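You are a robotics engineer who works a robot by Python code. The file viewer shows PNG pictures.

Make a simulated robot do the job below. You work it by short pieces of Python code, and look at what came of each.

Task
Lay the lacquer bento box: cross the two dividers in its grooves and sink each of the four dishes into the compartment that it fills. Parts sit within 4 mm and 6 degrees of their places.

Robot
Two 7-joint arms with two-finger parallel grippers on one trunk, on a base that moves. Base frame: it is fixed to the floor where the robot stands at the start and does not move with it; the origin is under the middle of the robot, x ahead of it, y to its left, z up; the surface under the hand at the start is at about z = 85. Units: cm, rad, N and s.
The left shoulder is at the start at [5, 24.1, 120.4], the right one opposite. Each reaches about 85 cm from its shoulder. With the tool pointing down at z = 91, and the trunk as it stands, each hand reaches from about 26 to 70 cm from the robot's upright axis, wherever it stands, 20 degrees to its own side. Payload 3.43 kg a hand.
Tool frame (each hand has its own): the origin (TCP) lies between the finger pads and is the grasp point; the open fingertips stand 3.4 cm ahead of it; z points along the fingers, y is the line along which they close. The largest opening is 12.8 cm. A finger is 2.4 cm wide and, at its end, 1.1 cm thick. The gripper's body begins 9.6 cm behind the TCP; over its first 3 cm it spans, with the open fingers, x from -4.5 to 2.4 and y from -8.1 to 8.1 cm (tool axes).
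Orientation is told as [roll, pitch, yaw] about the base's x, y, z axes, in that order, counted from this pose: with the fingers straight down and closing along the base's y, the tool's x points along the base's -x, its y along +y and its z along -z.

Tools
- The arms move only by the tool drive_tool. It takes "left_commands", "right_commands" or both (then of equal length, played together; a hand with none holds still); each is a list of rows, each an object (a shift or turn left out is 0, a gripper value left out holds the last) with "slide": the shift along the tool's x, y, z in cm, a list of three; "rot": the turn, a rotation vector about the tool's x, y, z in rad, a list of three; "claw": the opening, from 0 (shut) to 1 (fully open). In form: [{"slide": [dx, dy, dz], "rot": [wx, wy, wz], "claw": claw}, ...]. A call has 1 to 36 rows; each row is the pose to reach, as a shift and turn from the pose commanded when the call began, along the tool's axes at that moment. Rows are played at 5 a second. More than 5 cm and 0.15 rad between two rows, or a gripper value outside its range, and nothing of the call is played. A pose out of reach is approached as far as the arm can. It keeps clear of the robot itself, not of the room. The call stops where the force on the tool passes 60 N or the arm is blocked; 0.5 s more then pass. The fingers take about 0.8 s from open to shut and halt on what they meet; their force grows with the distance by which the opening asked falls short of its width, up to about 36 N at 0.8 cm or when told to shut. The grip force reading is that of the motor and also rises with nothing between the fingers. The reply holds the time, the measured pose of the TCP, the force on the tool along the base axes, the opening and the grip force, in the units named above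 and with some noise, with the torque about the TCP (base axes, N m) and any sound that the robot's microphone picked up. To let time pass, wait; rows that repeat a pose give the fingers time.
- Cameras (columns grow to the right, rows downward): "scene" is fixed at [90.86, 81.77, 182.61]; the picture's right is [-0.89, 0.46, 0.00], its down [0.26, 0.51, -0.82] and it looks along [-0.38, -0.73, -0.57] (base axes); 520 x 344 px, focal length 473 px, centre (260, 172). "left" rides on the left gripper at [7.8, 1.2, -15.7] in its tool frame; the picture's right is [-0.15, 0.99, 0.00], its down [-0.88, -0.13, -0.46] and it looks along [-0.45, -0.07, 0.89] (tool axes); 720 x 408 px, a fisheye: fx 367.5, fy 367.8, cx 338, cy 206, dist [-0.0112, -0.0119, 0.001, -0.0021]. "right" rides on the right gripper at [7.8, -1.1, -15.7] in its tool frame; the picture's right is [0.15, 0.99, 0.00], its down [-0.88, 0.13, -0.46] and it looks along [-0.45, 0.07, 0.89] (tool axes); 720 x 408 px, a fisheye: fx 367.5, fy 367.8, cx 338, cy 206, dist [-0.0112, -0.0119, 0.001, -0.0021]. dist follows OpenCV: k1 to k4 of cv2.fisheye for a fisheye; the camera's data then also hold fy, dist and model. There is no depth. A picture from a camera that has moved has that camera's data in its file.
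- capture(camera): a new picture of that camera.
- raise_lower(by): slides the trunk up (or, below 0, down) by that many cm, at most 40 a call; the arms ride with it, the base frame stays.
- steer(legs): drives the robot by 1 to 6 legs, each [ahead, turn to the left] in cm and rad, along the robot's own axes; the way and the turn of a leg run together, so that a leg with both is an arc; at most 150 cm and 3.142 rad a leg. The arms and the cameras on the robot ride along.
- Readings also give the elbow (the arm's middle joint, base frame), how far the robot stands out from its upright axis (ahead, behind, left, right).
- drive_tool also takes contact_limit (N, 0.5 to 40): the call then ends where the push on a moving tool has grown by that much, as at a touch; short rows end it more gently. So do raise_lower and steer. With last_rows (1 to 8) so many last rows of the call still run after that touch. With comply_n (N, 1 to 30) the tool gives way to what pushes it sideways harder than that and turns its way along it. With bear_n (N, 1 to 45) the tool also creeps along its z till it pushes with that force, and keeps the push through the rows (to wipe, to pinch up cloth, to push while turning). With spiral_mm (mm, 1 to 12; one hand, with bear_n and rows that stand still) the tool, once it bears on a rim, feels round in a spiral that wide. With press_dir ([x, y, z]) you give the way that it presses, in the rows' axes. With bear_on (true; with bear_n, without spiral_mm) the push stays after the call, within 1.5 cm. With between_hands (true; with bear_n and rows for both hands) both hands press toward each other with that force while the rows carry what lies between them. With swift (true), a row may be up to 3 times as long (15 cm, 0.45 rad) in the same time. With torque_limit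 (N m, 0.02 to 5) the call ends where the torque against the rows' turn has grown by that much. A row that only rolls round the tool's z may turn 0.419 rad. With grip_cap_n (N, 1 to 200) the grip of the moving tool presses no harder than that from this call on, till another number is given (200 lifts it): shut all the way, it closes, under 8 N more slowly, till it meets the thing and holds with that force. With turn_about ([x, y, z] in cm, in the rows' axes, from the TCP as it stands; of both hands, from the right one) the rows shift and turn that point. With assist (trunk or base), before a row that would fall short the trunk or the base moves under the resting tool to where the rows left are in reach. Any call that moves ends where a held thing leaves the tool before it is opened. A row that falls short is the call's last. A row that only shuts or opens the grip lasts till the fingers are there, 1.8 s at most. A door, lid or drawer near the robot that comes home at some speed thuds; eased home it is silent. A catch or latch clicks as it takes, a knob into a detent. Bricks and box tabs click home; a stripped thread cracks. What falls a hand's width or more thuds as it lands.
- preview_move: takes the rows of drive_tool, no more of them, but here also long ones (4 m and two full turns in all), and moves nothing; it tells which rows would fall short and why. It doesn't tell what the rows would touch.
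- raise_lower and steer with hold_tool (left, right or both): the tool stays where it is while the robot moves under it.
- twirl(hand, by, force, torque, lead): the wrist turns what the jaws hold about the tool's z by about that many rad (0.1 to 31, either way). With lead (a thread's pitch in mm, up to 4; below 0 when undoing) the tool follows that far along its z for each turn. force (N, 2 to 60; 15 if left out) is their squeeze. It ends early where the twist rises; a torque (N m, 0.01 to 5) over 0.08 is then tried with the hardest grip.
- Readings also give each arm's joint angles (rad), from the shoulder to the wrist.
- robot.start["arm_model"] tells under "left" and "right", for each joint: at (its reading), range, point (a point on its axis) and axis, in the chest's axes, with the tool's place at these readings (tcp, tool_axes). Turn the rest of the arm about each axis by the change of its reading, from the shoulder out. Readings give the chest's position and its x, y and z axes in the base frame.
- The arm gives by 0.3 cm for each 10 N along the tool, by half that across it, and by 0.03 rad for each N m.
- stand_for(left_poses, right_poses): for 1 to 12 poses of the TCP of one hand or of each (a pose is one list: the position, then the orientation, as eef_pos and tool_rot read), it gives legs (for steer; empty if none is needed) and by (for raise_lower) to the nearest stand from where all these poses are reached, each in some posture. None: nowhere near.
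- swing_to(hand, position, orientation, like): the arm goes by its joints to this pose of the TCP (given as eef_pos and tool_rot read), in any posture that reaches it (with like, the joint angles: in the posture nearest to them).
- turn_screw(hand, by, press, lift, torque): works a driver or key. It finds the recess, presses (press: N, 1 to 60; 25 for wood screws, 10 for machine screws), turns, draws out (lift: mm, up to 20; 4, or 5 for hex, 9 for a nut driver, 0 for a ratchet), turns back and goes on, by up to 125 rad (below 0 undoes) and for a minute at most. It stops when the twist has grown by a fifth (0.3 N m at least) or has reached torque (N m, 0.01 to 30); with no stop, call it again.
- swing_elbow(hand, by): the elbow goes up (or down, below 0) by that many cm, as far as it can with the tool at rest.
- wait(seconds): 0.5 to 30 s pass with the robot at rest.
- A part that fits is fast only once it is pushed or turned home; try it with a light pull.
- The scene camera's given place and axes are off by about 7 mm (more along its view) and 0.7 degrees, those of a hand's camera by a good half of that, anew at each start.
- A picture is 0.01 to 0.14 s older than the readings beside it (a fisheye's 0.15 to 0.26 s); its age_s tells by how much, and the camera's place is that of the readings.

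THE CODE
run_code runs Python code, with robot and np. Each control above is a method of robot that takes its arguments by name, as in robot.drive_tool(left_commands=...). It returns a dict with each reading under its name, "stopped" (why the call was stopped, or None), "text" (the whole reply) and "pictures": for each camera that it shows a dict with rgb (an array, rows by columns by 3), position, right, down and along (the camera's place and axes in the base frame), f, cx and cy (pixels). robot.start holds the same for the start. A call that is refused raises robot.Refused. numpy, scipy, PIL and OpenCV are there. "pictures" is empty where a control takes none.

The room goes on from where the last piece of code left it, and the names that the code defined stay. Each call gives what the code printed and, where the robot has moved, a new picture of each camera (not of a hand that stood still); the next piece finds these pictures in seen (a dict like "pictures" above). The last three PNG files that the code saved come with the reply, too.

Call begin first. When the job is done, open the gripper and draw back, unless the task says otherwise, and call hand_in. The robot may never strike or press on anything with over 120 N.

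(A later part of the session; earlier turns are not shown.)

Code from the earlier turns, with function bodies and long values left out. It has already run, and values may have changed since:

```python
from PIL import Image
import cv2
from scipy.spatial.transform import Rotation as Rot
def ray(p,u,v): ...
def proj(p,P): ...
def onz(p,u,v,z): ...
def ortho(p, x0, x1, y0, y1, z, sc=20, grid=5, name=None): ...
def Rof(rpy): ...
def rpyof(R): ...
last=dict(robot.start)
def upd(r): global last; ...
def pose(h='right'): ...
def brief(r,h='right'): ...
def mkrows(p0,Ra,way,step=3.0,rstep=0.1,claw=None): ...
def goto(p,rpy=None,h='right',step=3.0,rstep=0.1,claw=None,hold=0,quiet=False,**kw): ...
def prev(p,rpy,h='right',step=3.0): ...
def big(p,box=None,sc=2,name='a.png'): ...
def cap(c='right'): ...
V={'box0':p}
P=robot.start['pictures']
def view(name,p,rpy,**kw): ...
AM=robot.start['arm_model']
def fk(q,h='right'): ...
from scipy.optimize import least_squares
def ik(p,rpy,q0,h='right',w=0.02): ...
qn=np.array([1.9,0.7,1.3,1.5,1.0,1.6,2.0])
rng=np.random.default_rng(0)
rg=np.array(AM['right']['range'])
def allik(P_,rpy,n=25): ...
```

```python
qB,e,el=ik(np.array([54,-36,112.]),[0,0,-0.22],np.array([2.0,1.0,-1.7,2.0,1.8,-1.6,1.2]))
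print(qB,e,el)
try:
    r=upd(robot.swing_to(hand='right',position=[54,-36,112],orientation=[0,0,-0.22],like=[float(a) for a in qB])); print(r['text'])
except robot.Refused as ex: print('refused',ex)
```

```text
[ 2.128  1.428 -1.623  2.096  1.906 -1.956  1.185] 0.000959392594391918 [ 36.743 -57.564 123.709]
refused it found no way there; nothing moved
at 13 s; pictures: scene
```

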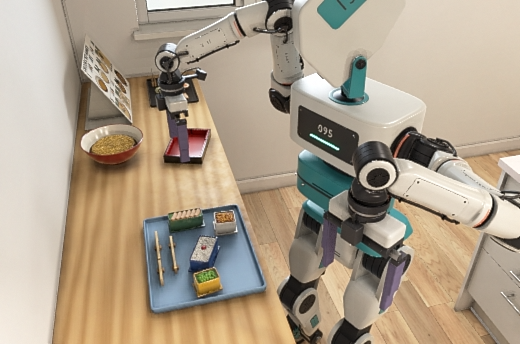

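```python
q0=np.array(last['right_joint angles']); print(q0)
qM,e,el=ik(np.array([66,-40,118.]),[0,-0.9,-0.22],np.array([1.0,0.2,0.0,1.6,0.0,1.3,0.0]),w=0.05); print(qM,e,el)
qA,e,el=ik(np.array([58,-36,108.]),[0,0,-0.22],np.array([1.8,1.0,-1.5,2.0,-1.3,1.7,-1.7])); print(qA,e,el)
def chk(qa,qb):
    for f in np.linspace(0,1,7):
        a,B,pts=fk(qa+(qb-qa)*f); print('  ',a,B[:,2],pts[3],pts[5])
chk(q0,qM);print();chk(qM,qA)
```

```text
[ 2.813 -0.295  2.562  1.913  0.457  1.14   2.775]
[ 0.466  1.375  0.146  2.343  1.009 -1.759  1.001] 0.04091274378069677 [ 35.665 -57.885 116.18 ]
[ 1.836  1.391 -1.484  2.012 -1.373  1.863 -2.036] 0.0008663830186006303 [ 38.378 -56.907 122.566]
   [ 58.81  -31.068 113.793] [-0.002 -0.007 -1.   ] [ 33.518 -18.886 148.252] [ 58.849 -30.916 137.393]
   [ 55.002 -53.935 102.658] [-0.043 -0.283 -0.958] [ 45.379 -25.439 143.018] [ 56.012 -47.264 125.273]
   [ 33.716 -75.236 106.977] [-0.419 -0.712 -0.563] [ 52.522 -32.762 133.157] [ 43.601 -58.424 120.266]
   [ 17.858 -78.29  134.781] [-0.583 -0.734  0.349] [ 53.281 -40.494 122.607] [ 31.613 -60.969 126.552]
   [ 31.276 -60.602 160.303] [ 0.065 -0.242  0.968] [ 48.701 -47.883 115.183] [ 29.749 -54.885 137.457]
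   [ 59.537 -41.222 151.093] [0.901 0.136 0.412] [ 41.696 -53.98  113.053] [ 38.278 -44.418 141.359]
   [ 66.041 -39.996 117.999] [ 0.765 -0.171 -0.622] [ 35.665 -57.885 116.18 ] [ 47.992 -35.957 132.658]

   [ 66.041 -39.996 117.999] [ 0.765 -0.171 -0.622] [ 35.665 -57.885 116.18 ] [ 47.992 -35.957 132.658]
   [ 73.436 -34.103 131.408] [ 0.997  0.057 -0.049] [ 36.756 -57.535 116.93 ] [ 49.903 -35.451 132.543]
   [ 70.881 -25.376 142.274] [0.812 0.408 0.417] [ 37.623 -57.244 117.889] [ 51.725 -35.003 132.409]
   [ 63.269 -15.563 141.901] [0.417 0.812 0.409] [ 38.233 -57.027 118.998] [ 53.453 -34.732 132.249]
   [ 57.976 -11.439 129.76 ] [ 0.123  0.988 -0.097] [ 38.564 -56.895 120.192] [ 55.084 -34.747 132.062]
   [ 57.638 -18.953 114.707] [ 0.044  0.686 -0.726] [ 38.609 -56.855 121.403] [ 56.608 -35.144 131.845]
   [ 58.    -35.999 108.   ] [-0. -0. -1.] [ 38.378 -56.907 122.566] [ 58.008 -35.992 131.6  ]
at 13 s; pictures: none, as the robot has not moved
```

```python
done=False
for P_ in ([58,-36,108],[55,-50,108],[48,-60,108],[60,-25,108]):
    for seed in ([1.8,1.0,-1.5,2.0,1.8,-1.7,1.2],[1.8,1.0,-1.5,2.0,-1.3,1.7,-1.7]):
        q,e,el=ik(np.array(P_,float),[0,0,-0.22],np.array(seed))
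        try:
            r=upd(robot.swing_to(hand='right',position=P_,orientation=[0,0,-0.22],like=[float(a) for a in q])); print(P_,q,r['text']); done=True; break
        except robot.Refused as ex: print(P_,q,'refused',ex)
    if done: break
```

```text
[58, -36, 108] [ 1.839  1.391 -1.486  2.012  1.769 -1.863  1.106] refused it found no way there; nothing moved
[58, -36, 108] [ 1.836  1.391 -1.484  2.012 -1.373  1.863 -2.036] refused it found no way there; nothing moved
[55, -50, 108] [ 1.815  1.717 -1.415  1.906  1.672 -1.957  0.659] refused it found no way there; nothing moved
[55, -50, 108] [ 1.816  1.717 -1.416  1.906 -1.469  1.957 -2.483] refused it found no way there; nothing moved
[48, -60, 108] [ 1.65   2.001 -1.252  1.832  1.643 -1.957  0.293] refused it found no way there; nothing moved
[48, -60, 108] [ 1.651  2.001 -1.252  1.832 -1.499  1.957 -2.848] refused it found no way there; nothing moved
[60, -25, 108] [ 1.834  1.062 -1.52   1.951  1.797 -1.781  1.369] refused it found no way there; nothing moved
[60, -25, 108] [ 1.828  1.061 -1.514  1.951 -1.346  1.783 -1.772] refused it found no way there; nothing moved
at 13 s; pictures: scene
```

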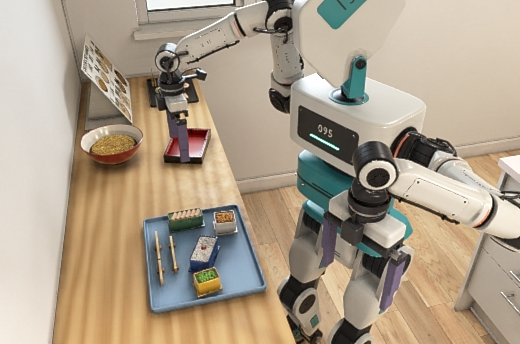

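```python
Rt=Rot.from_euler('z',-1.1).as_matrix()@Rof([0,-0.4,0])
rp=rpyof(Rt); print(rp)
goto([50,-55,113],[0,0,-0.6])
print(last['right_joint angles'],last['right_elbow'])
prev([50,-82,108],rp)
```

```text
[ 0.  -0.4 -1.1]
t 15.8 stop None pos [50.02, -55.11, 112.69] rot [0.005, 0.003, -0.601] F [-0.3, 0.5, 0.0] T [0.01, -0.03, 0.0] w 12.79 gf 0.0
[2.621, 0.044, 1.843, 1.857, 0.543, 1.155, 2.475] [40.73, -28.77, 146.87]
every row is in reach
at 16 s; pictures: scene, right
```

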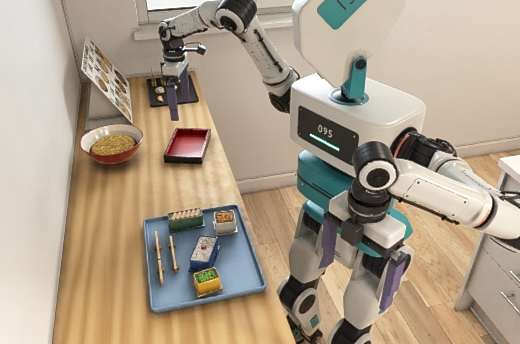

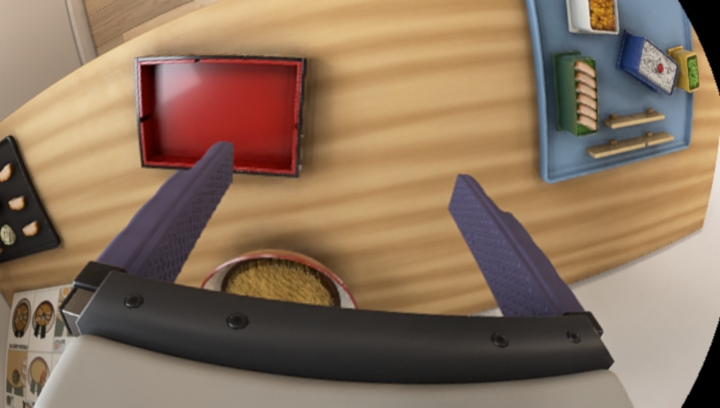

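```python
print(onz(P['scene'],132,124,85),onz(P['scene'],85,120,85))
goto([49,-83,106],rp)
print(last['right_joint angles'],last['right_elbow'])
r=upd(robot.swing_elbow(hand='right',by=-35)); print(r['text'])
```

```text
[ 57.252 -99.29   85.   ] [  74.206 -112.148   85.   ]
t 18.3 stop None pos [48.82, -82.96, 106.14] rot [0.003, -0.397, -1.103] F [0.3, 0.3, 0.5] T [0.01, -0.03, -0.03] w 12.79 gf 0.0
[2.555, 0.691, 1.688, 1.328, 0.782, 0.777, 2.621] [41.54, -46.95, 139.0]
clock: 21.4
left_eef_pos: [46.9, 35.27, 117.0]
left_tool_rot: [0.001, 0.0, 0.232]
left_force: [0.1, -0.9, 0.6]
left_ft_torque: [-0.02, 0.03, 0.01]
left_gripper_width: 12.78
left_finger_force: 0.0
left_joint angles: [1.986, 1.054, -1.456, 1.707, -1.281, 2.007, -2.412]
left_elbow: [22.5, 46.7, 127.61]
right_eef_pos: [49.01, -82.89, 106.11]
right_tool_rot: [0.001, -0.402, -1.102]
right_force: [-0.9, 0.3, -0.4]
right_ft_torque: [0.0, -0.01, 0.03]
right_gripper_width: 12.79
right_finger_force: 0.1
right_joint angles: [0.794, 0.927, 1.169, 1.335, 2.683, 1.937, 2.803]
right_elbow: [42.82, -51.75, 109.01]
right hand out of reach, approached as far as the arm can: row 1
trunk travel left (down, up): [-37.5, 2.6]
robot x, y, heading: [13.87, -6.97, 0.232]
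stands out: [46.7, 28.0, 56.5, 86.0]
chest position: [13.89, -6.87, 120.29]
chest axes: [[0.973, 0.2307, -0.0002], [-0.2307, 0.973, -0.0001], [0.0001, 0.0001, 1.0]]
at 21 s; pictures: scene, right
```

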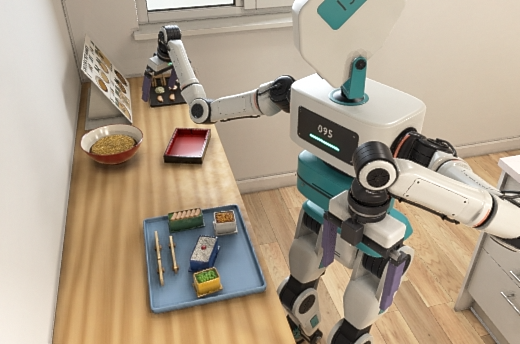

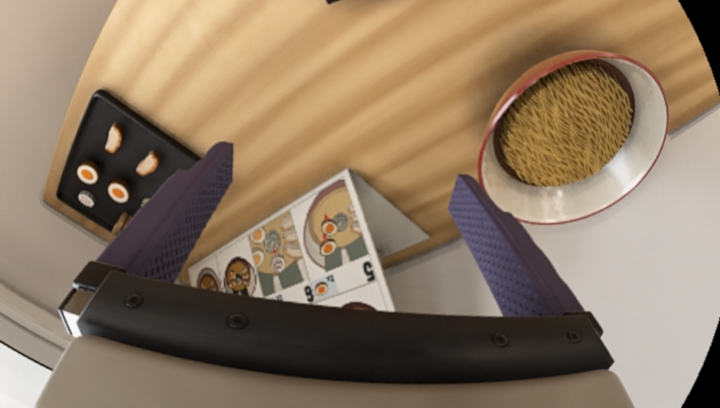

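```python
r=upd(robot.swing_elbow(hand='right',by=35)); brief(r)
goto([50,-80,108],[0,-0.8,-1.1])
q0=np.array(last['right_joint angles']);print(q0,last['right_elbow'])
q1=q0.copy(); q1[4]-=np.pi; q1[5]*=-1; q1[6]-=np.pi
print(q1); chk(q0,q1)
```

```text
t 24.3 stop None pos [48.93, -82.86, 106.19] rot [0.002, -0.402, -1.102] F [-0.4, 0.2, 0.0] T [0.0, 0.01, 0.01] w 12.79 gf 0.1
t 26.4 stop None pos [49.91, -80.17, 107.87] rot [-0.006, -0.803, -1.098] F [0.4, 0.6, 0.3] T [0.0, 0.03, 0.01] w 12.79 gf 0.0
[2.461 0.452 1.723 1.84  1.915 0.478 1.609] [45.02, -40.18, 141.4]
[ 2.461  0.452  1.723  1.84  -1.227 -0.478 -1.533]
   [ 49.999 -80.157 107.908] [ 0.321 -0.644 -0.694] [ 44.729 -40.197 141.21 ] [ 42.422 -64.945 124.282]
   [ 44.398 -79.642 105.926] [ 0.083 -0.622 -0.778] [ 44.729 -40.197 141.21 ] [ 42.418 -64.946 124.285]
   [ 40.244 -81.178 107.293] [-0.093 -0.688 -0.72 ] [ 44.729 -40.197 141.21 ] [ 42.416 -64.949 124.289]
   [ 39.599 -83.59  110.093] [-0.12  -0.79  -0.601] [ 44.729 -40.197 141.21 ] [ 42.416 -64.952 124.293]
   [ 42.501 -85.069 111.952] [ 0.003 -0.853 -0.522] [ 44.729 -40.197 141.21 ] [ 42.419 -64.955 124.296]
   [ 46.971 -84.082 111.241] [ 0.193 -0.811 -0.553] [ 44.729 -40.197 141.21 ] [ 42.424 -64.957 124.298]
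   [ 49.993 -80.166 107.913] [ 0.321 -0.644 -0.694] [ 44.729 -40.197 141.21 ] [ 42.43  -64.957 124.297]
at 26 s; pictures: scene, right
```

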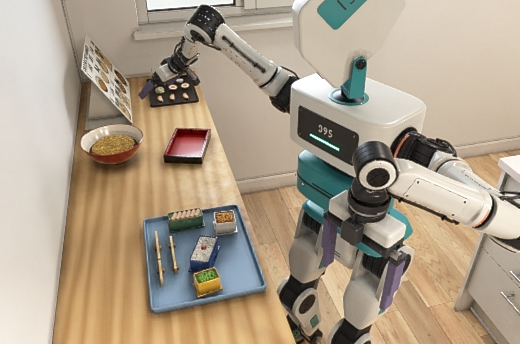

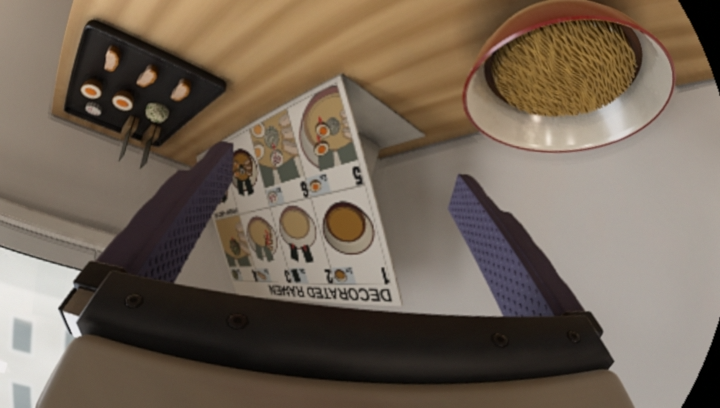

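```python
r=upd(robot.swing_to(hand='right',position=[50,-80,108],orientation=[0,-0.8,-1.1],like=[float(a) for a in q1])); brief(r); print(last['right_joint angles'],last['right_elbow'])
goto([49,-82,107],[0,-0.6,-1.1])
r=upd(robot.swing_elbow(hand='right',by=-35)); brief(r); print(last['right_joint angles'],last['right_elbow'])
q0=np.array(last['right_joint angles'])
q1,e,el=ik(np.array([49,-82,107.]),[0,-0.6,-1.1],np.array([0.6,1.6,-0.6,1.5,1.0,-1.7,0.0]),w=0.01);print(q1,e,el); chk(q0,q1)
```

```text
t 30.9 stop None pos [49.98, -79.92, 107.96] rot [-0.003, -0.8, -1.1] F [-0.2, -0.3, -1.0] T [-0.03, -0.01, -0.01] w 12.79 gf 0.0
[2.4, 0.44, 1.703, 1.841, -1.229, -0.538, -1.482] [45.92, -39.29, 140.09]
t 31.8 stop None pos [49.09, -82.17, 107.11] rot [-0.001, -0.6, -1.096] F [-1.2, 0.1, -0.8] T [-0.02, -0.01, 0.01] w 12.79 gf 0.0
t 34.8 stop None pos [49.05, -82.12, 107.12] rot [-0.004, -0.602, -1.093] F [-0.1, -0.1, -0.5] T [0.03, 0.0, 0.01] w 12.79 gf 0.1
[0.592, 0.822, 1.23, 1.604, -0.288, -1.892, -0.284] [41.25, -49.99, 104.12]
[ 1.225  2.2   -1.293  1.601  1.328 -1.14   0.861] 0.0006599012515642169 [ 15.315 -58.279 126.402]
   [ 49.049 -81.985 107.051] [ 0.257 -0.506 -0.823] [ 41.166 -49.88  104.226] [ 43.007 -70.026 126.478]
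   [ 58.011 -81.164 125.297] [ 0.455 -0.719 -0.525] [ 40.611 -53.761 110.283] [ 47.279 -64.189 137.69 ]
   [ 64.56  -75.631 135.935] [ 0.594 -0.741 -0.313] [ 38.218 -56.688 115.914] [ 50.547 -58.131 143.304]
   [ 68.571 -71.765 136.985] [ 0.654 -0.701 -0.285] [ 34.179 -58.689 120.624] [ 53.148 -55.212 143.698]
   [ 68.283 -73.08  130.462] [ 0.607 -0.676 -0.417] [ 28.761 -59.727 124.07 ] [ 53.949 -57.115 140.289]
   [ 61.698 -78.108 119.637] [ 0.453 -0.636 -0.625] [ 22.318 -59.662 126.03 ] [ 51.007 -63.085 134.366]
   [ 49. -82. 107.] [ 0.256 -0.503 -0.825] [ 15.315 -58.279 126.402] [ 42.96  -70.113 126.472]
at 35 s; pictures: scene, right
```

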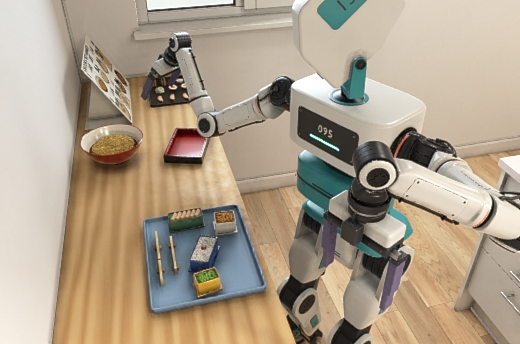

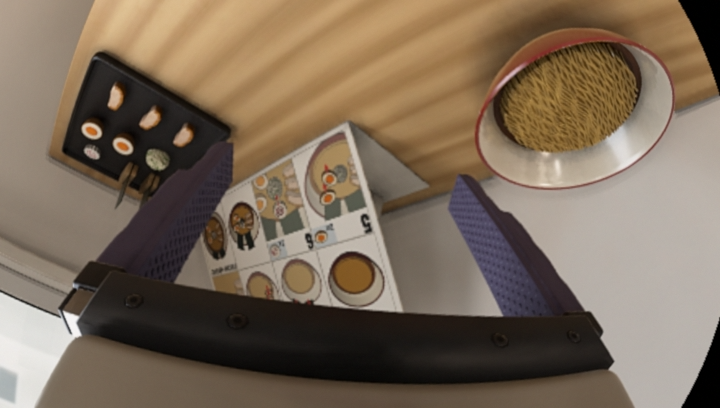

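```python
def res6(q,p,R):
    a,B,_=fk(q); return np.r_[(a-p)*.02,Rot.from_matrix(B@R.T).as_rotvec()]
def selfmotion(q,p,R,sign,n=30,ds=0.15):
    out=[];prevn=None
    for i in range(n):
        J=np.array([(res6(q+1e-4*np.eye(7)[j],p,R)-res6(q,p,R))/1e-4 for j in range(7)]).T
        nv=np.linalg.svd(J)[2][-1]
        if prevn is None: nv*=np.sign(nv[2])*sign
        elif nv@prevn<0: nv=-nv
        prevn=nv; q=q+ds*nv
        for k in range(3): q=q-np.linalg.pinv(J)@res6(q,p,R)
        out.append(q.copy())
    return out
path=selfmotion(q0,np.array([49,-82,107.]),Rof([0,-0.6,-1.1]),-1)
for i,q in enumerate(path): print(i,q,fk(q)[2][3])
```

```text
0 [ 0.687  0.801  1.232  1.601 -0.377 -1.871 -0.353] [ 42.8   -49.059 105.004]
1 [ 0.781  0.778  1.236  1.601 -0.464 -1.841 -0.422] [ 44.384 -48.197 105.932]
2 [ 0.874  0.754  1.242  1.601 -0.55  -1.805 -0.488] [ 45.898 -47.337 107.06 ]
3 [ 0.969  0.731  1.252  1.601 -0.634 -1.763 -0.552] [ 47.319 -46.489 108.386]
4 [ 1.063  0.708  1.264  1.601 -0.717 -1.715 -0.613] [ 48.623 -45.664 109.907]
5 [ 1.158  0.686  1.28   1.601 -0.798 -1.661 -0.671] [ 49.785 -44.876 111.615]
6 [ 1.254  0.664  1.298  1.601 -0.876 -1.602 -0.725] [ 50.778 -44.138 113.496]
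7 [ 1.35   0.644  1.319  1.601 -0.953 -1.537 -0.774] [ 51.578 -43.464 115.529]
8 [ 1.446  0.624  1.342  1.601 -1.027 -1.468 -0.82 ] [ 52.165 -42.867 117.689]
9 [ 1.543  0.607  1.367  1.601 -1.1   -1.395 -0.86 ] [ 52.522 -42.36  119.946]
10 [ 1.639  0.592  1.394  1.601 -1.171 -1.319 -0.897] [ 52.636 -41.954 122.268]
11 [ 1.736  0.578  1.422  1.601 -1.241 -1.241 -0.928] [ 52.501 -41.657 124.617]
12 [ 1.833  0.568  1.452  1.601 -1.311 -1.16  -0.954] [ 52.116 -41.475 126.956]
13 [ 1.929  0.559  1.483  1.601 -1.382 -1.077 -0.975] [ 51.487 -41.411 129.248]
14 [ 2.025  0.553  1.514  1.601 -1.453 -0.994 -0.99 ] [ 50.624 -41.466 131.454]
15 [ 2.12   0.55   1.545  1.601 -1.527 -0.911 -0.998] [ 49.548 -41.637 133.537]
16 [ 2.214  0.549  1.577  1.601 -1.605 -0.828 -0.999] [ 48.286 -41.917 135.461]
17 [ 2.306  0.551  1.607  1.601 -1.686 -0.748 -0.99 ] [ 46.875 -42.293 137.193]
18 [ 2.394  0.555  1.636  1.601 -1.774 -0.671 -0.972] [ 45.366 -42.748 138.703]
19 [ 2.478  0.56   1.663  1.601 -1.867 -0.6   -0.941] [ 43.818 -43.258 139.973]
20 [ 2.555  0.567  1.688  1.601 -1.967 -0.536 -0.898] [ 42.298 -43.792 140.998]
21 [ 2.625  0.575  1.709  1.601 -2.073 -0.481 -0.843] [ 40.864 -44.323 141.791]
22 [ 2.687  0.582  1.728  1.601 -2.182 -0.435 -0.778] [ 39.552 -44.828 142.386]
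23 [ 2.742  0.59   1.744  1.601 -2.294 -0.397 -0.705] [ 38.373 -45.297 142.822]
24 [ 2.791  0.597  1.758  1.601 -2.407 -0.367 -0.626] [ 37.318 -45.728 143.138]
25 [ 2.834  0.604  1.77   1.601 -2.521 -0.344 -0.542] [ 36.371 -46.124 143.364]
26 [ 2.873  0.611  1.78   1.601 -2.634 -0.326 -0.456] [ 35.509 -46.491 143.522]
27 [ 2.909  0.617  1.79   1.601 -2.748 -0.312 -0.366] [ 34.715 -46.836 143.63 ]
28 [ 2.943  0.624  1.798  1.601 -2.862 -0.302 -0.276] [ 33.969 -47.164 143.698]
29 [ 2.975  0.63   1.806  1.601 -2.976 -0.296 -0.184] [ 33.258 -47.482 143.732]
at 35 s; pictures: none, as the robot has not moved
```

```python
pM=np.array([66,-55,107.]); rM=[0,-0.6,-0.55]
qM,e,el=ik(pM,rM,np.array([0.6,0.8,0.1,1.6,0.1,-1.9,0.0]),w=0.02);print(qM,e,el); chk(q0,qM)
pN=np.array([64,-38,107.]); rN=[0,-0.3,-0.22]
qN,e,el=ik(pN,rN,np.array([1.1,1.0,-0.8,1.7,1.0,-1.9,0.8]),w=0.02);print(qN,e,el); chk(qM,qN)
```

```text
[ 0.153  1.009  0.54   2.006  0.695 -1.957  0.638] 0.00470933840411045 [ 34.527 -54.328 105.021]
   [ 49.049 -81.985 107.051] [ 0.257 -0.506 -0.823] [ 41.166 -49.88  104.226] [ 43.007 -70.026 126.478]
   [ 52.784 -80.326 111.085] [ 0.333 -0.564 -0.756] [ 39.969 -50.723 104.128] [ 44.939 -67.008 128.917]
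   [ 56.873 -77.137 113.727] [ 0.412 -0.575 -0.707] [ 38.802 -51.525 104.131] [ 47.166 -63.544 130.398]
   [ 60.806 -72.638 114.646] [ 0.481 -0.545 -0.687] [ 37.671 -52.284 104.228] [ 49.467 -59.772 130.858]
   [ 64.004 -67.163 113.713] [ 0.525 -0.479 -0.703] [ 36.58  -53.003 104.412] [ 51.616 -55.835 130.3  ]
   [ 65.896 -61.132 111.043] [ 0.529 -0.392 -0.752] [ 35.53  -53.684 104.678] [ 53.403 -51.874 128.795]
   [ 66.004 -55.002 106.998] [ 0.481 -0.295 -0.825] [ 34.527 -54.328 105.021] [ 54.64  -48.024 126.469]
[ 1.046  1.366 -0.662  2.059  1.389 -1.821  1.029] 0.001748464682335916 [ 38.407 -56.827 117.836]
   [ 66.004 -55.002 106.998] [ 0.481 -0.295 -0.825] [ 34.527 -54.328 105.021] [ 54.64  -48.024 126.469]
   [ 68.143 -49.702 108.258] [ 0.515 -0.216 -0.829] [ 36.621 -54.562 107.092] [ 55.983 -44.588 127.827]
   [ 68.938 -45.28  109.019] [ 0.516 -0.155 -0.843] [ 38.126 -54.862 109.359] [ 56.757 -41.62  128.898]
   [ 68.695 -41.928 109.201] [ 0.489 -0.113 -0.865] [ 39.03  -55.241 111.69 ] [ 57.138 -39.258 129.604]
   [ 67.677 -39.686 108.847] [ 0.44  -0.088 -0.893] [ 39.35  -55.7   113.958] [ 57.276 -37.593 129.928]
   [ 66.072 -38.45  108.068] [ 0.372 -0.075 -0.925] [ 39.122 -56.234 116.043] [ 57.274 -36.667 129.895]
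   [ 64.002 -38.    107.   ] [ 0.288 -0.064 -0.955] [ 38.407 -56.827 117.836] [ 57.187 -36.468 129.543]
at 35 s; pictures: none, as the robot has not moved
```

```python
for p_,r_,q_ in ((pM,rM,qM),(pN,rN,qN)):
    r=upd(robot.swing_to(hand='right',position=[float(a) for a in p_],orientation=r_,like=[float(a) for a in q_])); brief(r); print(last['right_joint angles'],last['right_elbow'])
r=upd(robot.swing_elbow(hand='right',by=7)); brief(r); print(last['right_joint angles'],last['right_elbow'])
p=view('t0',[60,-14,108],[0,0,-0.22]); print(last['right_joint angles'],last['right_elbow'])
ortho(p,42,82,-34,10,88,sc=24,name='a.png');
```

```text
t 36.9 stop None pos [65.94, -54.95, 107.12] rot [0.003, -0.604, -0.551] F [-0.1, -0.1, 0.3] T [0.01, -0.02, 0.0] w 12.79 gf 0.0
[-0.059, 1.152, 0.607, 2.012, 0.845, -1.826, 0.777] [32.01, -56.48, 108.76]
t 39.4 stop None pos [63.92, -37.97, 106.99] rot [-0.002, -0.303, -0.222] F [-0.1, -0.2, 0.5] T [-0.01, 0.0, -0.06] w 12.79 gf 0.1
[1.037, 1.358, -0.649, 2.063, 1.381, -1.829, 1.033] [38.78, -56.72, 117.8]
t 42.0 stop None pos [63.88, -37.98, 106.96] rot [0.0, -0.303, -0.222] F [0.1, 0.3, -1.3] T [0.02, -0.04, 0.01] w 12.79 gf 0.0
[2.393, 1.415, -2.147, 2.065, 1.52, -1.581, 1.063] [36.54, -57.88, 124.29]
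t 44.3 stop None pos [60.19, -13.99, 108.03] rot [-0.003, 0.004, -0.213] F [-0.8, 0.3, 0.7] T [0.03, -0.03, -0.02] w 12.79 gf 0.0
[2.189, 0.672, -1.998, 1.822, 2.028, -1.452, 1.466] [48.98, -41.78, 134.43]
at 45 s; pictures: scene, right, a.png
```

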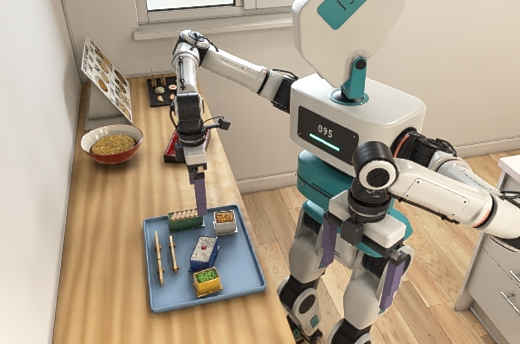

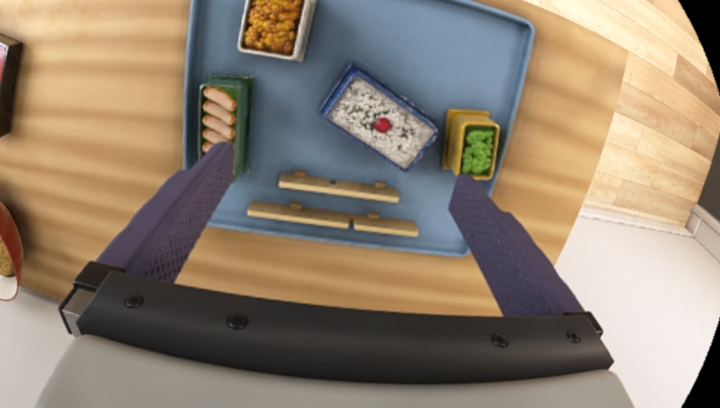

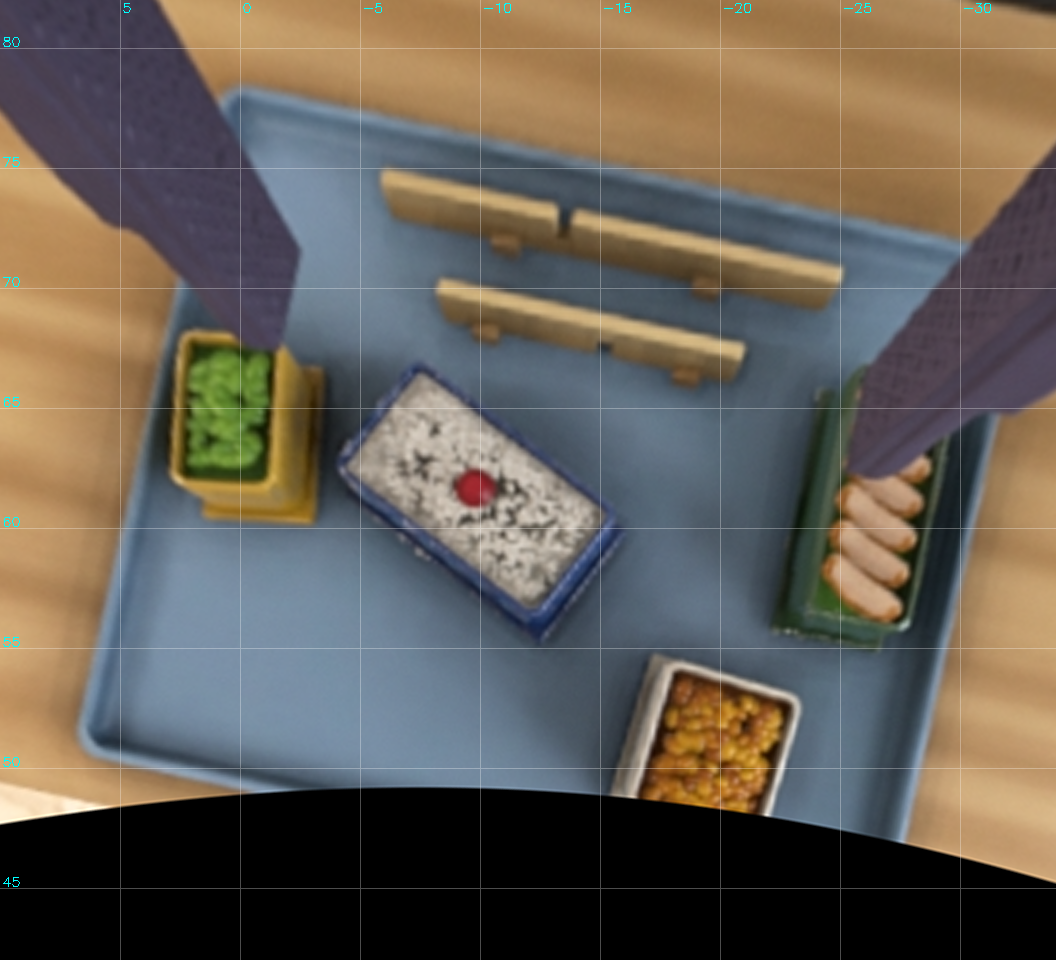

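```python
def lookpose(c,yaw,h,back=0.0,tilt=0.0):
    # TCP pose: target c seen between the fingers
    R=Rot.from_euler('z',yaw).as_matrix()@Rof([0,tilt,0])
    p=np.array(c,float)-R[:,2]*h+R[:,0]*back
    return p,R
def view2(name,c,yaw,h,back=0,tilt=0):
    p,R=lookpose(c,yaw,h,back,tilt)
    q=view(name,p,R,rstep=0.12)
    return q
c=[62,-13,89]
for i,(yaw,h,back,tilt) in enumerate([(-0.22,13,0,0),(-0.9,16,0,0),(-1.6,16,0,0),(-0.22,20,0,-0.35),(0.5,16,0,0),(1.35,16,0,0),(2.1,16,0,0),(2.9,16,0,0)]):
    view2('c%d'%i,c,yaw,h,back,tilt); print(last['right_joint angles'])
def sheet(names,name='a.png',cols=2):
    ims=[V[n]['rgb'] for n in names]
    while len(ims)%cols: ims.append(ims[0]*0)
    Image.fromarray(np.vstack([np.hstack(ims[i:i+cols]) for i in range(0,len(ims),cols)])).save(name)
sheet(['c%d'%i for i in range(8)])
```

```text
t 45.8 stop None pos [61.74, -13.05, 102.02] rot [0.0, 0.001, -0.225] F [0.3, 0.0, 0.1] T [0.02, 0.0, 0.01] w 12.79 gf 0.0
[2.059, 0.637, -2.035, 1.796, 1.923, -1.342, 1.484]
t 47.8 stop None pos [62.27, -12.97, 104.97] rot [0.0, -0.001, -0.902] F [-0.8, 0.0, 0.4] T [0.01, -0.02, -0.04] w 12.79 gf 0.0
[2.164, 0.609, -2.091, 1.765, 2.019, -1.347, 2.112]
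t 49.9 stop None pos [61.86, -13.13, 105.11] rot [0.003, 0.0, -1.598] F [0.7, 0.0, -0.6] T [0.01, -0.01, -0.02] w 12.79 gf 0.0
[2.239, 0.574, -2.192, 1.773, 2.086, -1.283, 2.779]
t 53.2 stop None pos [55.44, -11.37, 107.83] rot [0.004, -0.351, -0.218] F [0.0, 0.7, -0.6] T [-0.01, 0.01, 0.03] w 12.79 gf 0.2
[2.347, 0.529, -2.019, 2.182, 1.785, -1.335, 1.95]
t 55.4 stop None pos [61.76, -13.11, 104.89] rot [0.005, 0.007, 0.499] F [-0.6, -0.2, -0.3] T [-0.02, 0.01, -0.06] w 12.79 gf 0.0
[2.091, 0.644, -1.993, 1.773, 1.965, -1.41, 0.742]
t 57.8 stop None pos [62.25, -12.93, 104.96] rot [-0.003, -0.001, 1.348] F [-0.8, -0.6, 0.4] T [-0.01, -0.02, 0.01] w 12.79 gf 0.1
[2.028, 0.656, -1.908, 1.765, 1.911, -1.461, -0.087]
t 60.1 stop None pos [61.92, -13.05, 105.08] rot [-0.001, 0.001, 2.105] F [1.2, 0.1, -0.7] T [0.02, 0.0, 0.0] w 12.79 gf 0.0
[1.965, 0.677, -1.82, 1.773, 1.868, -1.513, -0.822]
t 62.5 stop None pos [62.04, -12.91, 105.1] rot [-0.002, 0.0, 2.897] F [0.0, 0.4, 0.1] T [0.01, -0.01, -0.01] w 12.79 gf 0.1
[1.922, 0.681, -1.77, 1.768, 1.841, -1.543, -1.609]
at 63 s; pictures: scene, right, a.png
```

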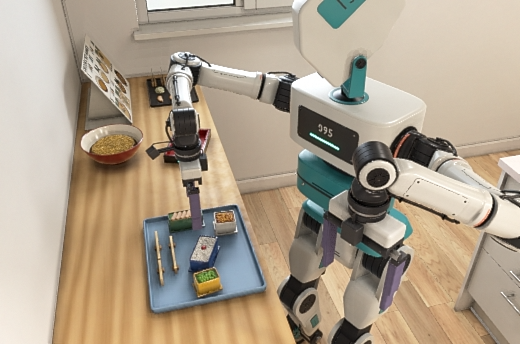

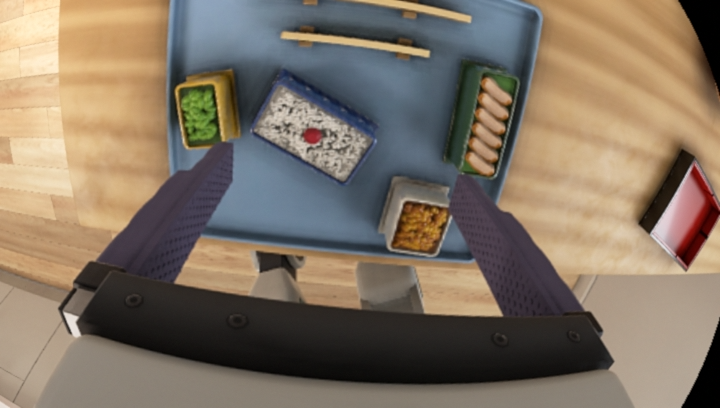

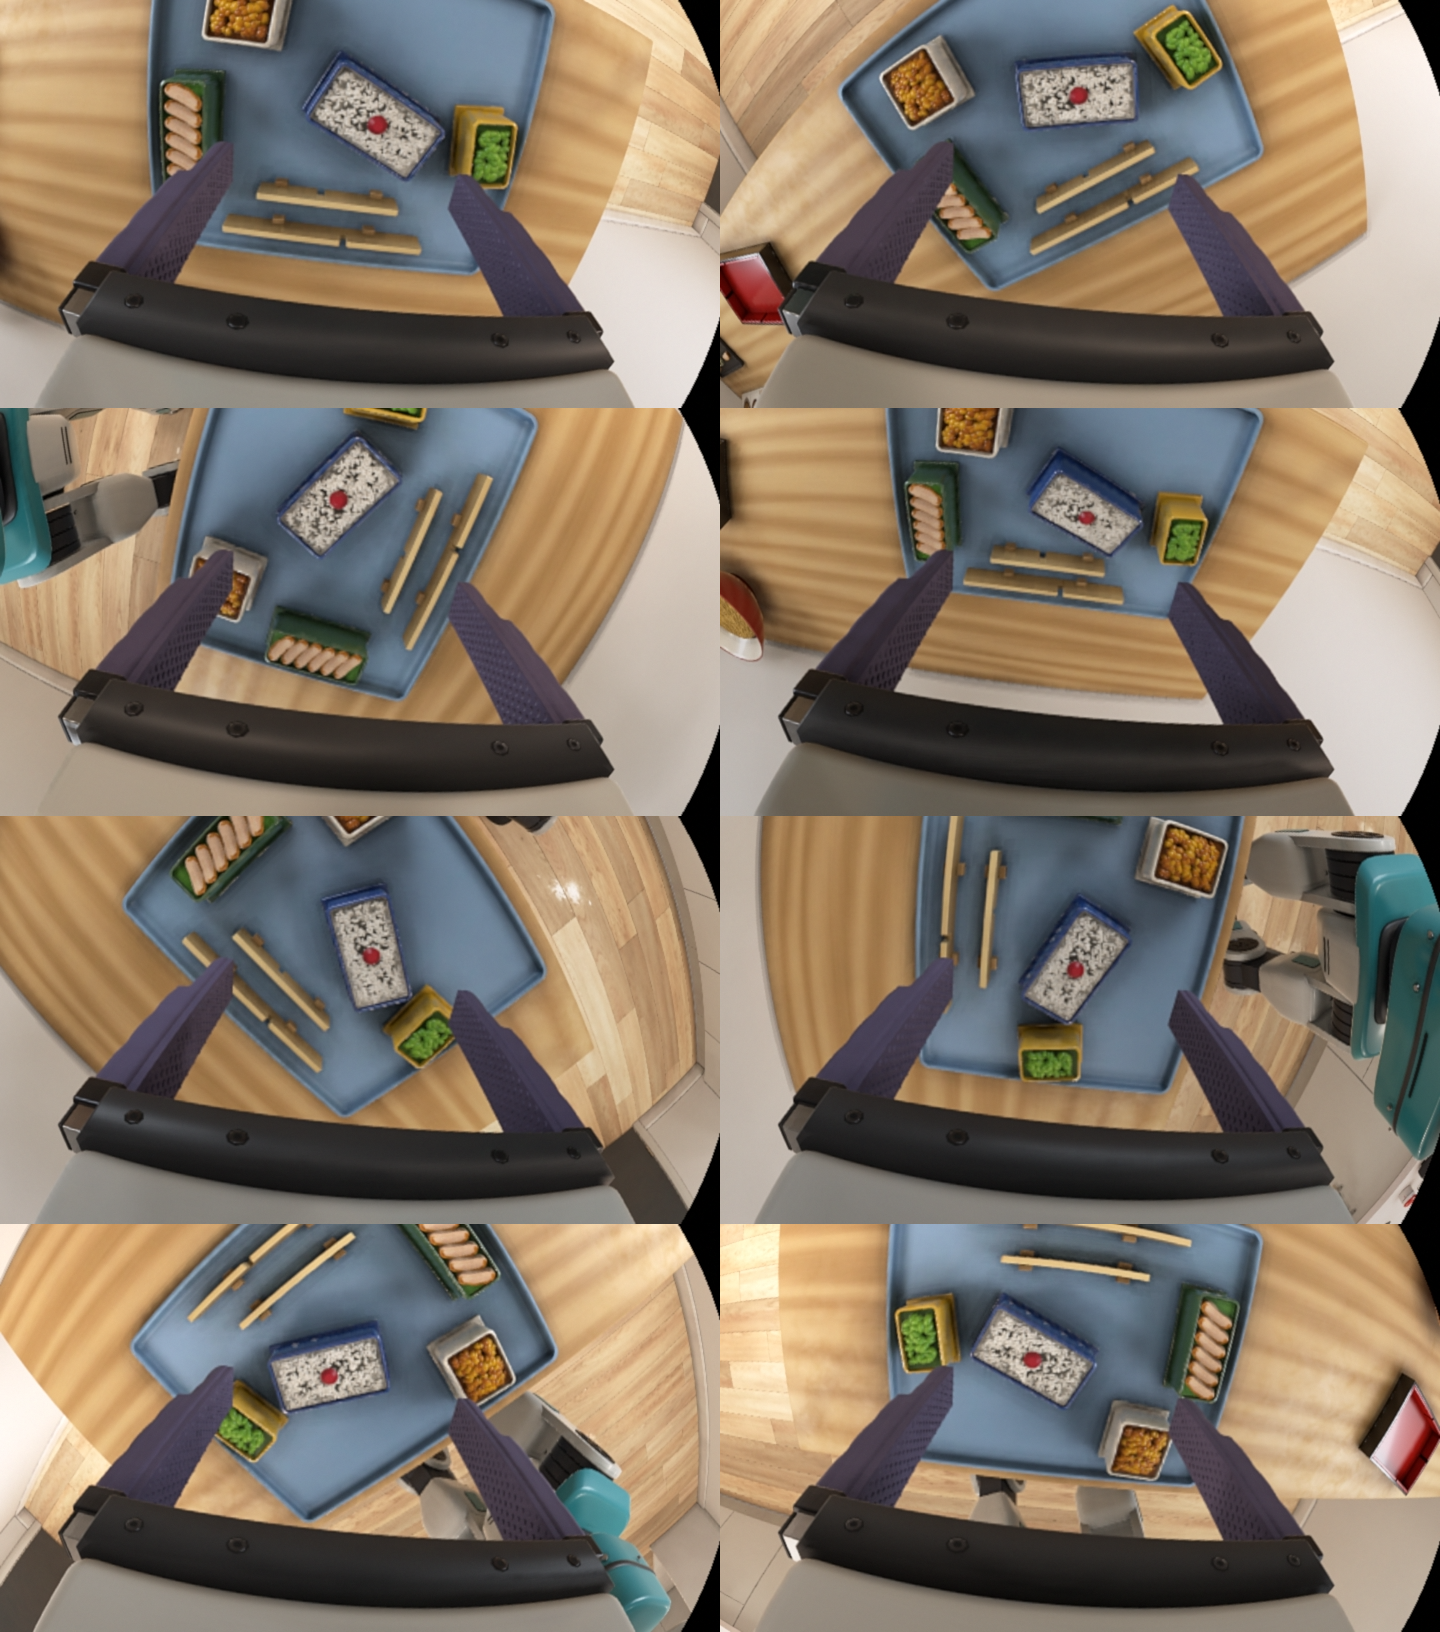

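```python
def view(name,p,rpy,**kw):
    goto(p,rpy,**kw)
    upd(robot.wait(seconds=0.5))
    r=robot.capture(camera='right')
    q=dict(r['pictures']['right']); q['tcp']=pose()
    V[name]=q
    return q
c=[63,-13,89]
view2('c8',c,2.3,16,0,0.35)
view2('c9',c,1.35,16,0,-0.4)
view2('c10',c,0.5,16,0,0.3)
view2('c11',[66,-14,89],-0.22,14,0,-0.5)
view2('c12',c,-1.0,16,0,-0.35)
view2('c13',c,-0.22,14,2,0.3)
sheet(['c%d'%i for i in range(8,14)])
```

```text
t 64.5 stop None pos [59.22, -9.03, 103.88] rot [-0.003, 0.357, 2.293] F [-0.8, 0.5, 0.3] T [0.01, 0.03, 0.01] w 12.79 gf 0.0
t 67.5 stop None pos [61.64, -18.97, 103.78] rot [0.005, -0.399, 1.345] F [0.8, 0.0, 0.6] T [0.02, -0.03, -0.04] w 12.79 gf 0.0
t 70.4 stop None pos [67.19, -10.65, 104.35] rot [0.003, 0.304, 0.501] F [-0.1, -0.2, -0.6] T [-0.03, 0.03, 0.05] w 12.79 gf 0.2
t 73.1 stop None pos [59.28, -12.53, 101.05] rot [0.001, -0.508, -0.216] F [0.5, 0.1, -0.7] T [0.02, 0.03, 0.03] w 12.79 gf 0.1
t 75.5 stop None pos [60.42, -8.47, 104.14] rot [-0.006, -0.35, -1.009] F [0.3, 0.0, -0.2] T [0.01, 0.01, 0.03] w 12.79 gf 0.0
t 78.3 stop None pos [65.03, -13.38, 102.99] rot [0.006, 0.304, -0.222] F [0.2, -0.3, 0.2] T [-0.01, 0.02, -0.01] w 12.79 gf 0.1
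at 79 s; pictures: scene, right, a.png
```

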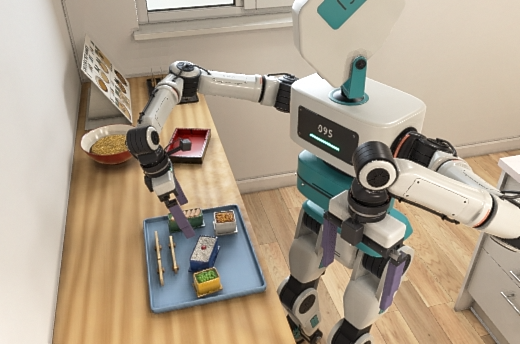

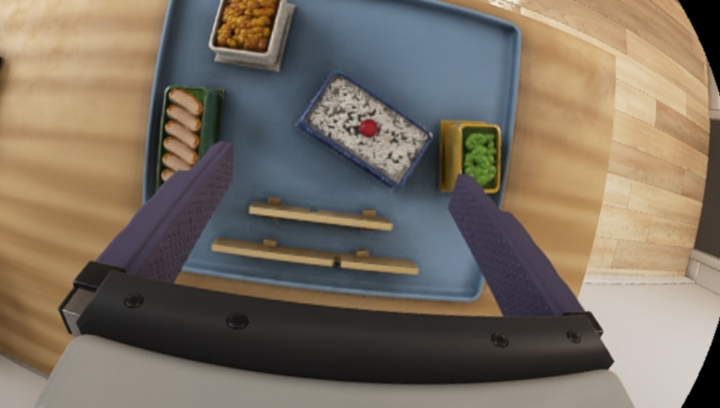

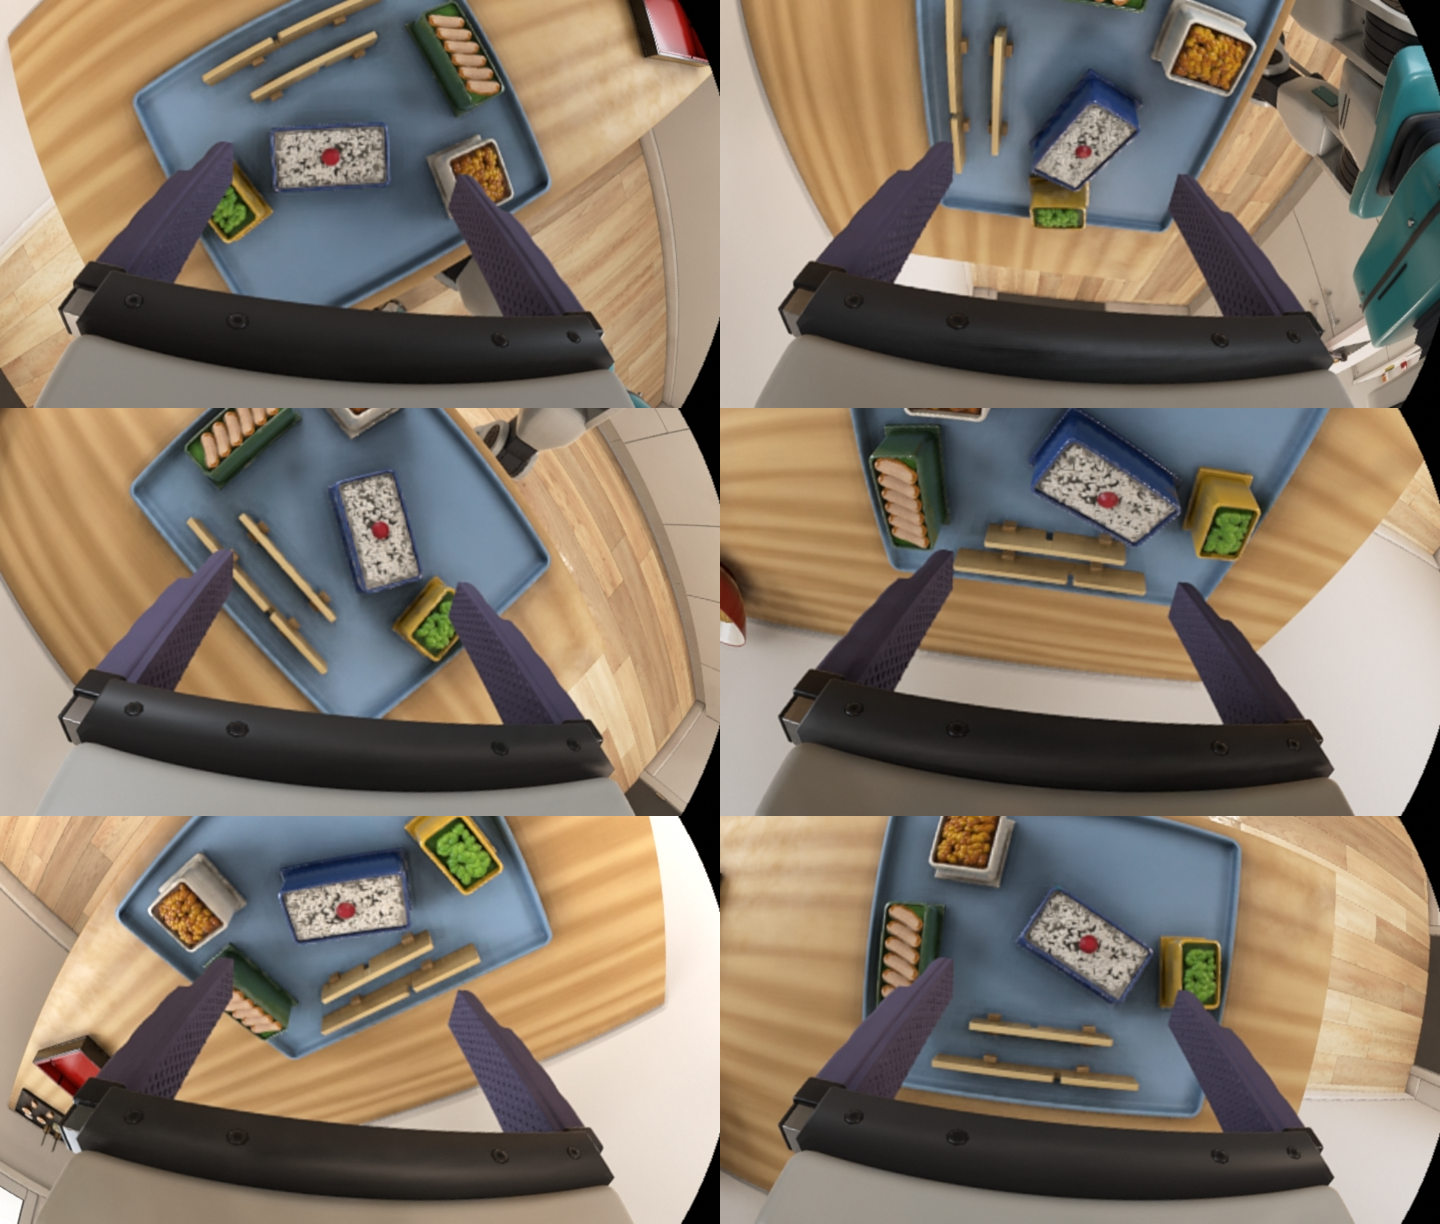

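```python
names=['t0']+['c%d'%i for i in range(14)]
# gripper mask (open)
gm=np.full((408,720),255,np.uint8)
cv2.fillPoly(gm,[np.array([(0,408),(55,290),(90,255),(160,170),(222,132),(242,140),(240,190),(190,280),(495,305),(440,210),(455,165),(485,170),(530,215),(615,310),(680,408)])],0)
X0,X1,Y0,Y1,SC,ZR=44,78,-32,6,20,91.5
sift=cv2.SIFT_create(contrastThreshold=0.02)
F={}
for n in names:
    p=V[n]; o=ortho(p,X0,X1,Y0,Y1,ZR,SC,grid=0)
    m=ortho(dict(p,rgb=np.dstack([gm]*3)),X0,X1,Y0,Y1,ZR,SC,grid=0)[...,0]
    m=cv2.erode((m>200).astype(np.uint8)*255,np.ones((15,15),np.uint8))
    k,d=sift.detectAndCompute(cv2.cvtColor(o,cv2.COLOR_RGB2GRAY),m)
    xy=np.array([a.pt for a in k]); W=np.c_[X1-(xy[:,1]+.25)/SC,Y1-(xy[:,0]+.25)/SC,np.full(len(xy),ZR)]
    F[n]=(proj(p,W),d,W,np.array([a.size for a in k]))
M=[]
bf=cv2.BFMatcher()
for i,a in enumerate(names):
    for b in names[i+1:]:
        for m1,m2 in bf.knnMatch(F[a][1],F[b][1],k=2):
            if m1.distance<0.7*m2.distance and np.linalg.norm(F[a][2][m1.queryIdx]-F[b][2][m1.trainIdx])<2 and F[a][3][m1.queryIdx]<14:
                M.append((names.index(a),names.index(b),*F[a][0][m1.queryIdx],*F[b][0][m1.trainIdx]))
M=np.array(M); print(len(M))
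def corr(p,x):
    A=np.array([p['right'],p['down'],p['along']]).T
    U,_,Vt=np.linalg.svd(A);A=U@Vt
    B=A@Rot.from_rotvec(x[3:6]).as_matrix()
    return dict(p,position=p['position']+A@x[:3],right=B[:,0],down=B[:,1],along=B[:,2])
ia=M[:,0].astype(int);ib=M[:,1].astype(int)
def rays(x):
    ps=[corr(V[n],x) for n in names]
    C=np.array([p['position'] for p in ps]); da=np.zeros((len(M),3));db=da.copy()
    for i,p in enumerate(ps):
        k=ia==i; 
        if k.any(): da[k]=ray(p,M[k,2],M[k,3])
        k=ib==i
        if k.any(): db[k]=ray(p,M[k,4],M[k,5])
    return C[ia],da,C[ib],db
def epi(x):
    ca,da,cb,db=rays(x); n=np.cross(da,db); n/=np.linalg.norm(n,axis=1,keepdims=True)
    return ((cb-ca)*n).sum(1)
print('before',np.median(abs(epi(np.zeros(6)))))
sol=least_squares(epi,np.zeros(6),loss='cauchy',f_scale=0.04)
print(sol.x,np.degrees(sol.x[3:]),np.median(abs(sol.fun)))
print('sd',np.sqrt(np.diag(np.linalg.inv(sol.jac.T@sol.jac)))*0.03)
XC=sol.x
```

```text
6165
before 0.309989922208493
[-0.678 -0.577 -0.153 -0.02   0.003  0.032] [-1.168  0.189  1.861] 0.0724186813399399
sd [0.009 0.015 0.03  0.    0.    0.001]
at 79 s; pictures: none, as the robot has not moved
```

```python
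g0=None
for i in range(6):
    r=upd(robot.wait(seconds=0.5)); p=robot.capture(camera='right')['pictures']['right']
    g=cv2.cvtColor(p['rgb'],cv2.COLOR_RGB2GRAY)[40:280,240:450].astype(np.float32)
    if g0 is None: g0=g
    pp,RR=pose()
    print(r['right_eef_pos'],r['right_tool_rot'],p['position'],p['along'],np.round(cv2.phaseCorrelate(g0,g)[0],2),RR.T@(p['position']-pp), r['chest position'])
e=epi(XC)
for i,n in enumerate(names):
    print(n,' '.join('%5.2f'%np.median(e[(ia==i)&(ib==j)]) if ((ia==i)&(ib==j)).sum()>5 else '     ' for j in range(len(names))))
```

```text
[65.04, -13.36, 102.98] [0.004, 0.302, -0.223] [ 62.09 -13.96 120.18] [ 0.178  0.033 -0.983] [0. 0.] [  7.736  -1.175 -15.61 ] [13.96, -6.86, 120.39]
[65.04, -13.36, 102.98] [0.004, 0.302, -0.223] [ 62.09 -13.96 120.18] [ 0.178  0.033 -0.983] [-0.01  0.  ] [  7.736  -1.175 -15.61 ] [13.96, -6.86, 120.39]
[65.04, -13.37, 102.97] [0.004, 0.302, -0.223] [ 62.09 -13.96 120.17] [ 0.178  0.033 -0.983] [ 0.09 -0.  ] [  7.738  -1.165 -15.609] [13.96, -6.86, 120.39]
[65.04, -13.37, 102.97] [0.004, 0.302, -0.223] [ 62.1  -13.96 120.17] [ 0.178  0.033 -0.983] [ 0.06 -0.03] [  7.729  -1.163 -15.612] [13.96, -6.86, 120.39]
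[65.04, -13.37, 102.97] [0.004, 0.302, -0.223] [ 62.1  -13.96 120.17] [ 0.178  0.033 -0.983] [ 0.08 -0.03] [  7.729  -1.163 -15.612] [13.96, -6.86, 120.39]
[65.04, -13.37, 102.97] [0.004, 0.302, -0.223] [ 62.1  -13.96 120.17] [ 0.178  0.033 -0.983] [ 0.08 -0.01] [  7.729  -1.163 -15.612] [13.96, -6.86, 120.39]
t0       -0.01  0.09 -0.02 -0.19  0.07  0.09  0.04  0.08 -0.04  0.19  0.00 -0.11 -0.13  0.04
c0              0.14  0.02 -0.09 -0.05 -0.01 -0.05  0.06 -0.07  0.10 -0.08  0.00 -0.04 -0.03
c1                   -0.05 -0.13  0.14  0.10  0.05  0.16  0.02  0.27  0.08 -0.04 -0.19  0.15
c2                         -0.09 -0.02 -0.07 -0.02  0.05 -0.03  0.11 -0.02 -0.01  0.02  0.03
c3                               -0.11 -0.07 -0.12 -0.06 -0.15  0.08 -0.15  0.04 -0.18 -0.12
c4                                      0.08  0.02  0.11 -0.04  0.18 -0.06 -0.02 -0.08 -0.04
c5                                           -0.08 -0.00 -0.06  0.16 -0.15  0.07 -0.08 -0.13
c6                                                  0.06  0.02  0.08  0.00  0.01 -0.05 -0.03
c7                                                        0.11  0.13  0.13  0.09  0.05  0.10
c8                                                              0.11  0.02 -0.07 -0.03  0.04
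c9                                                                    0.06  0.22  0.05  0.06
c10                                                                         -0.05 -0.02 -0.03
c11                                                                               -0.16 -0.02
c12                                                                                      0.01
c13
at 82 s; pictures: scene
```

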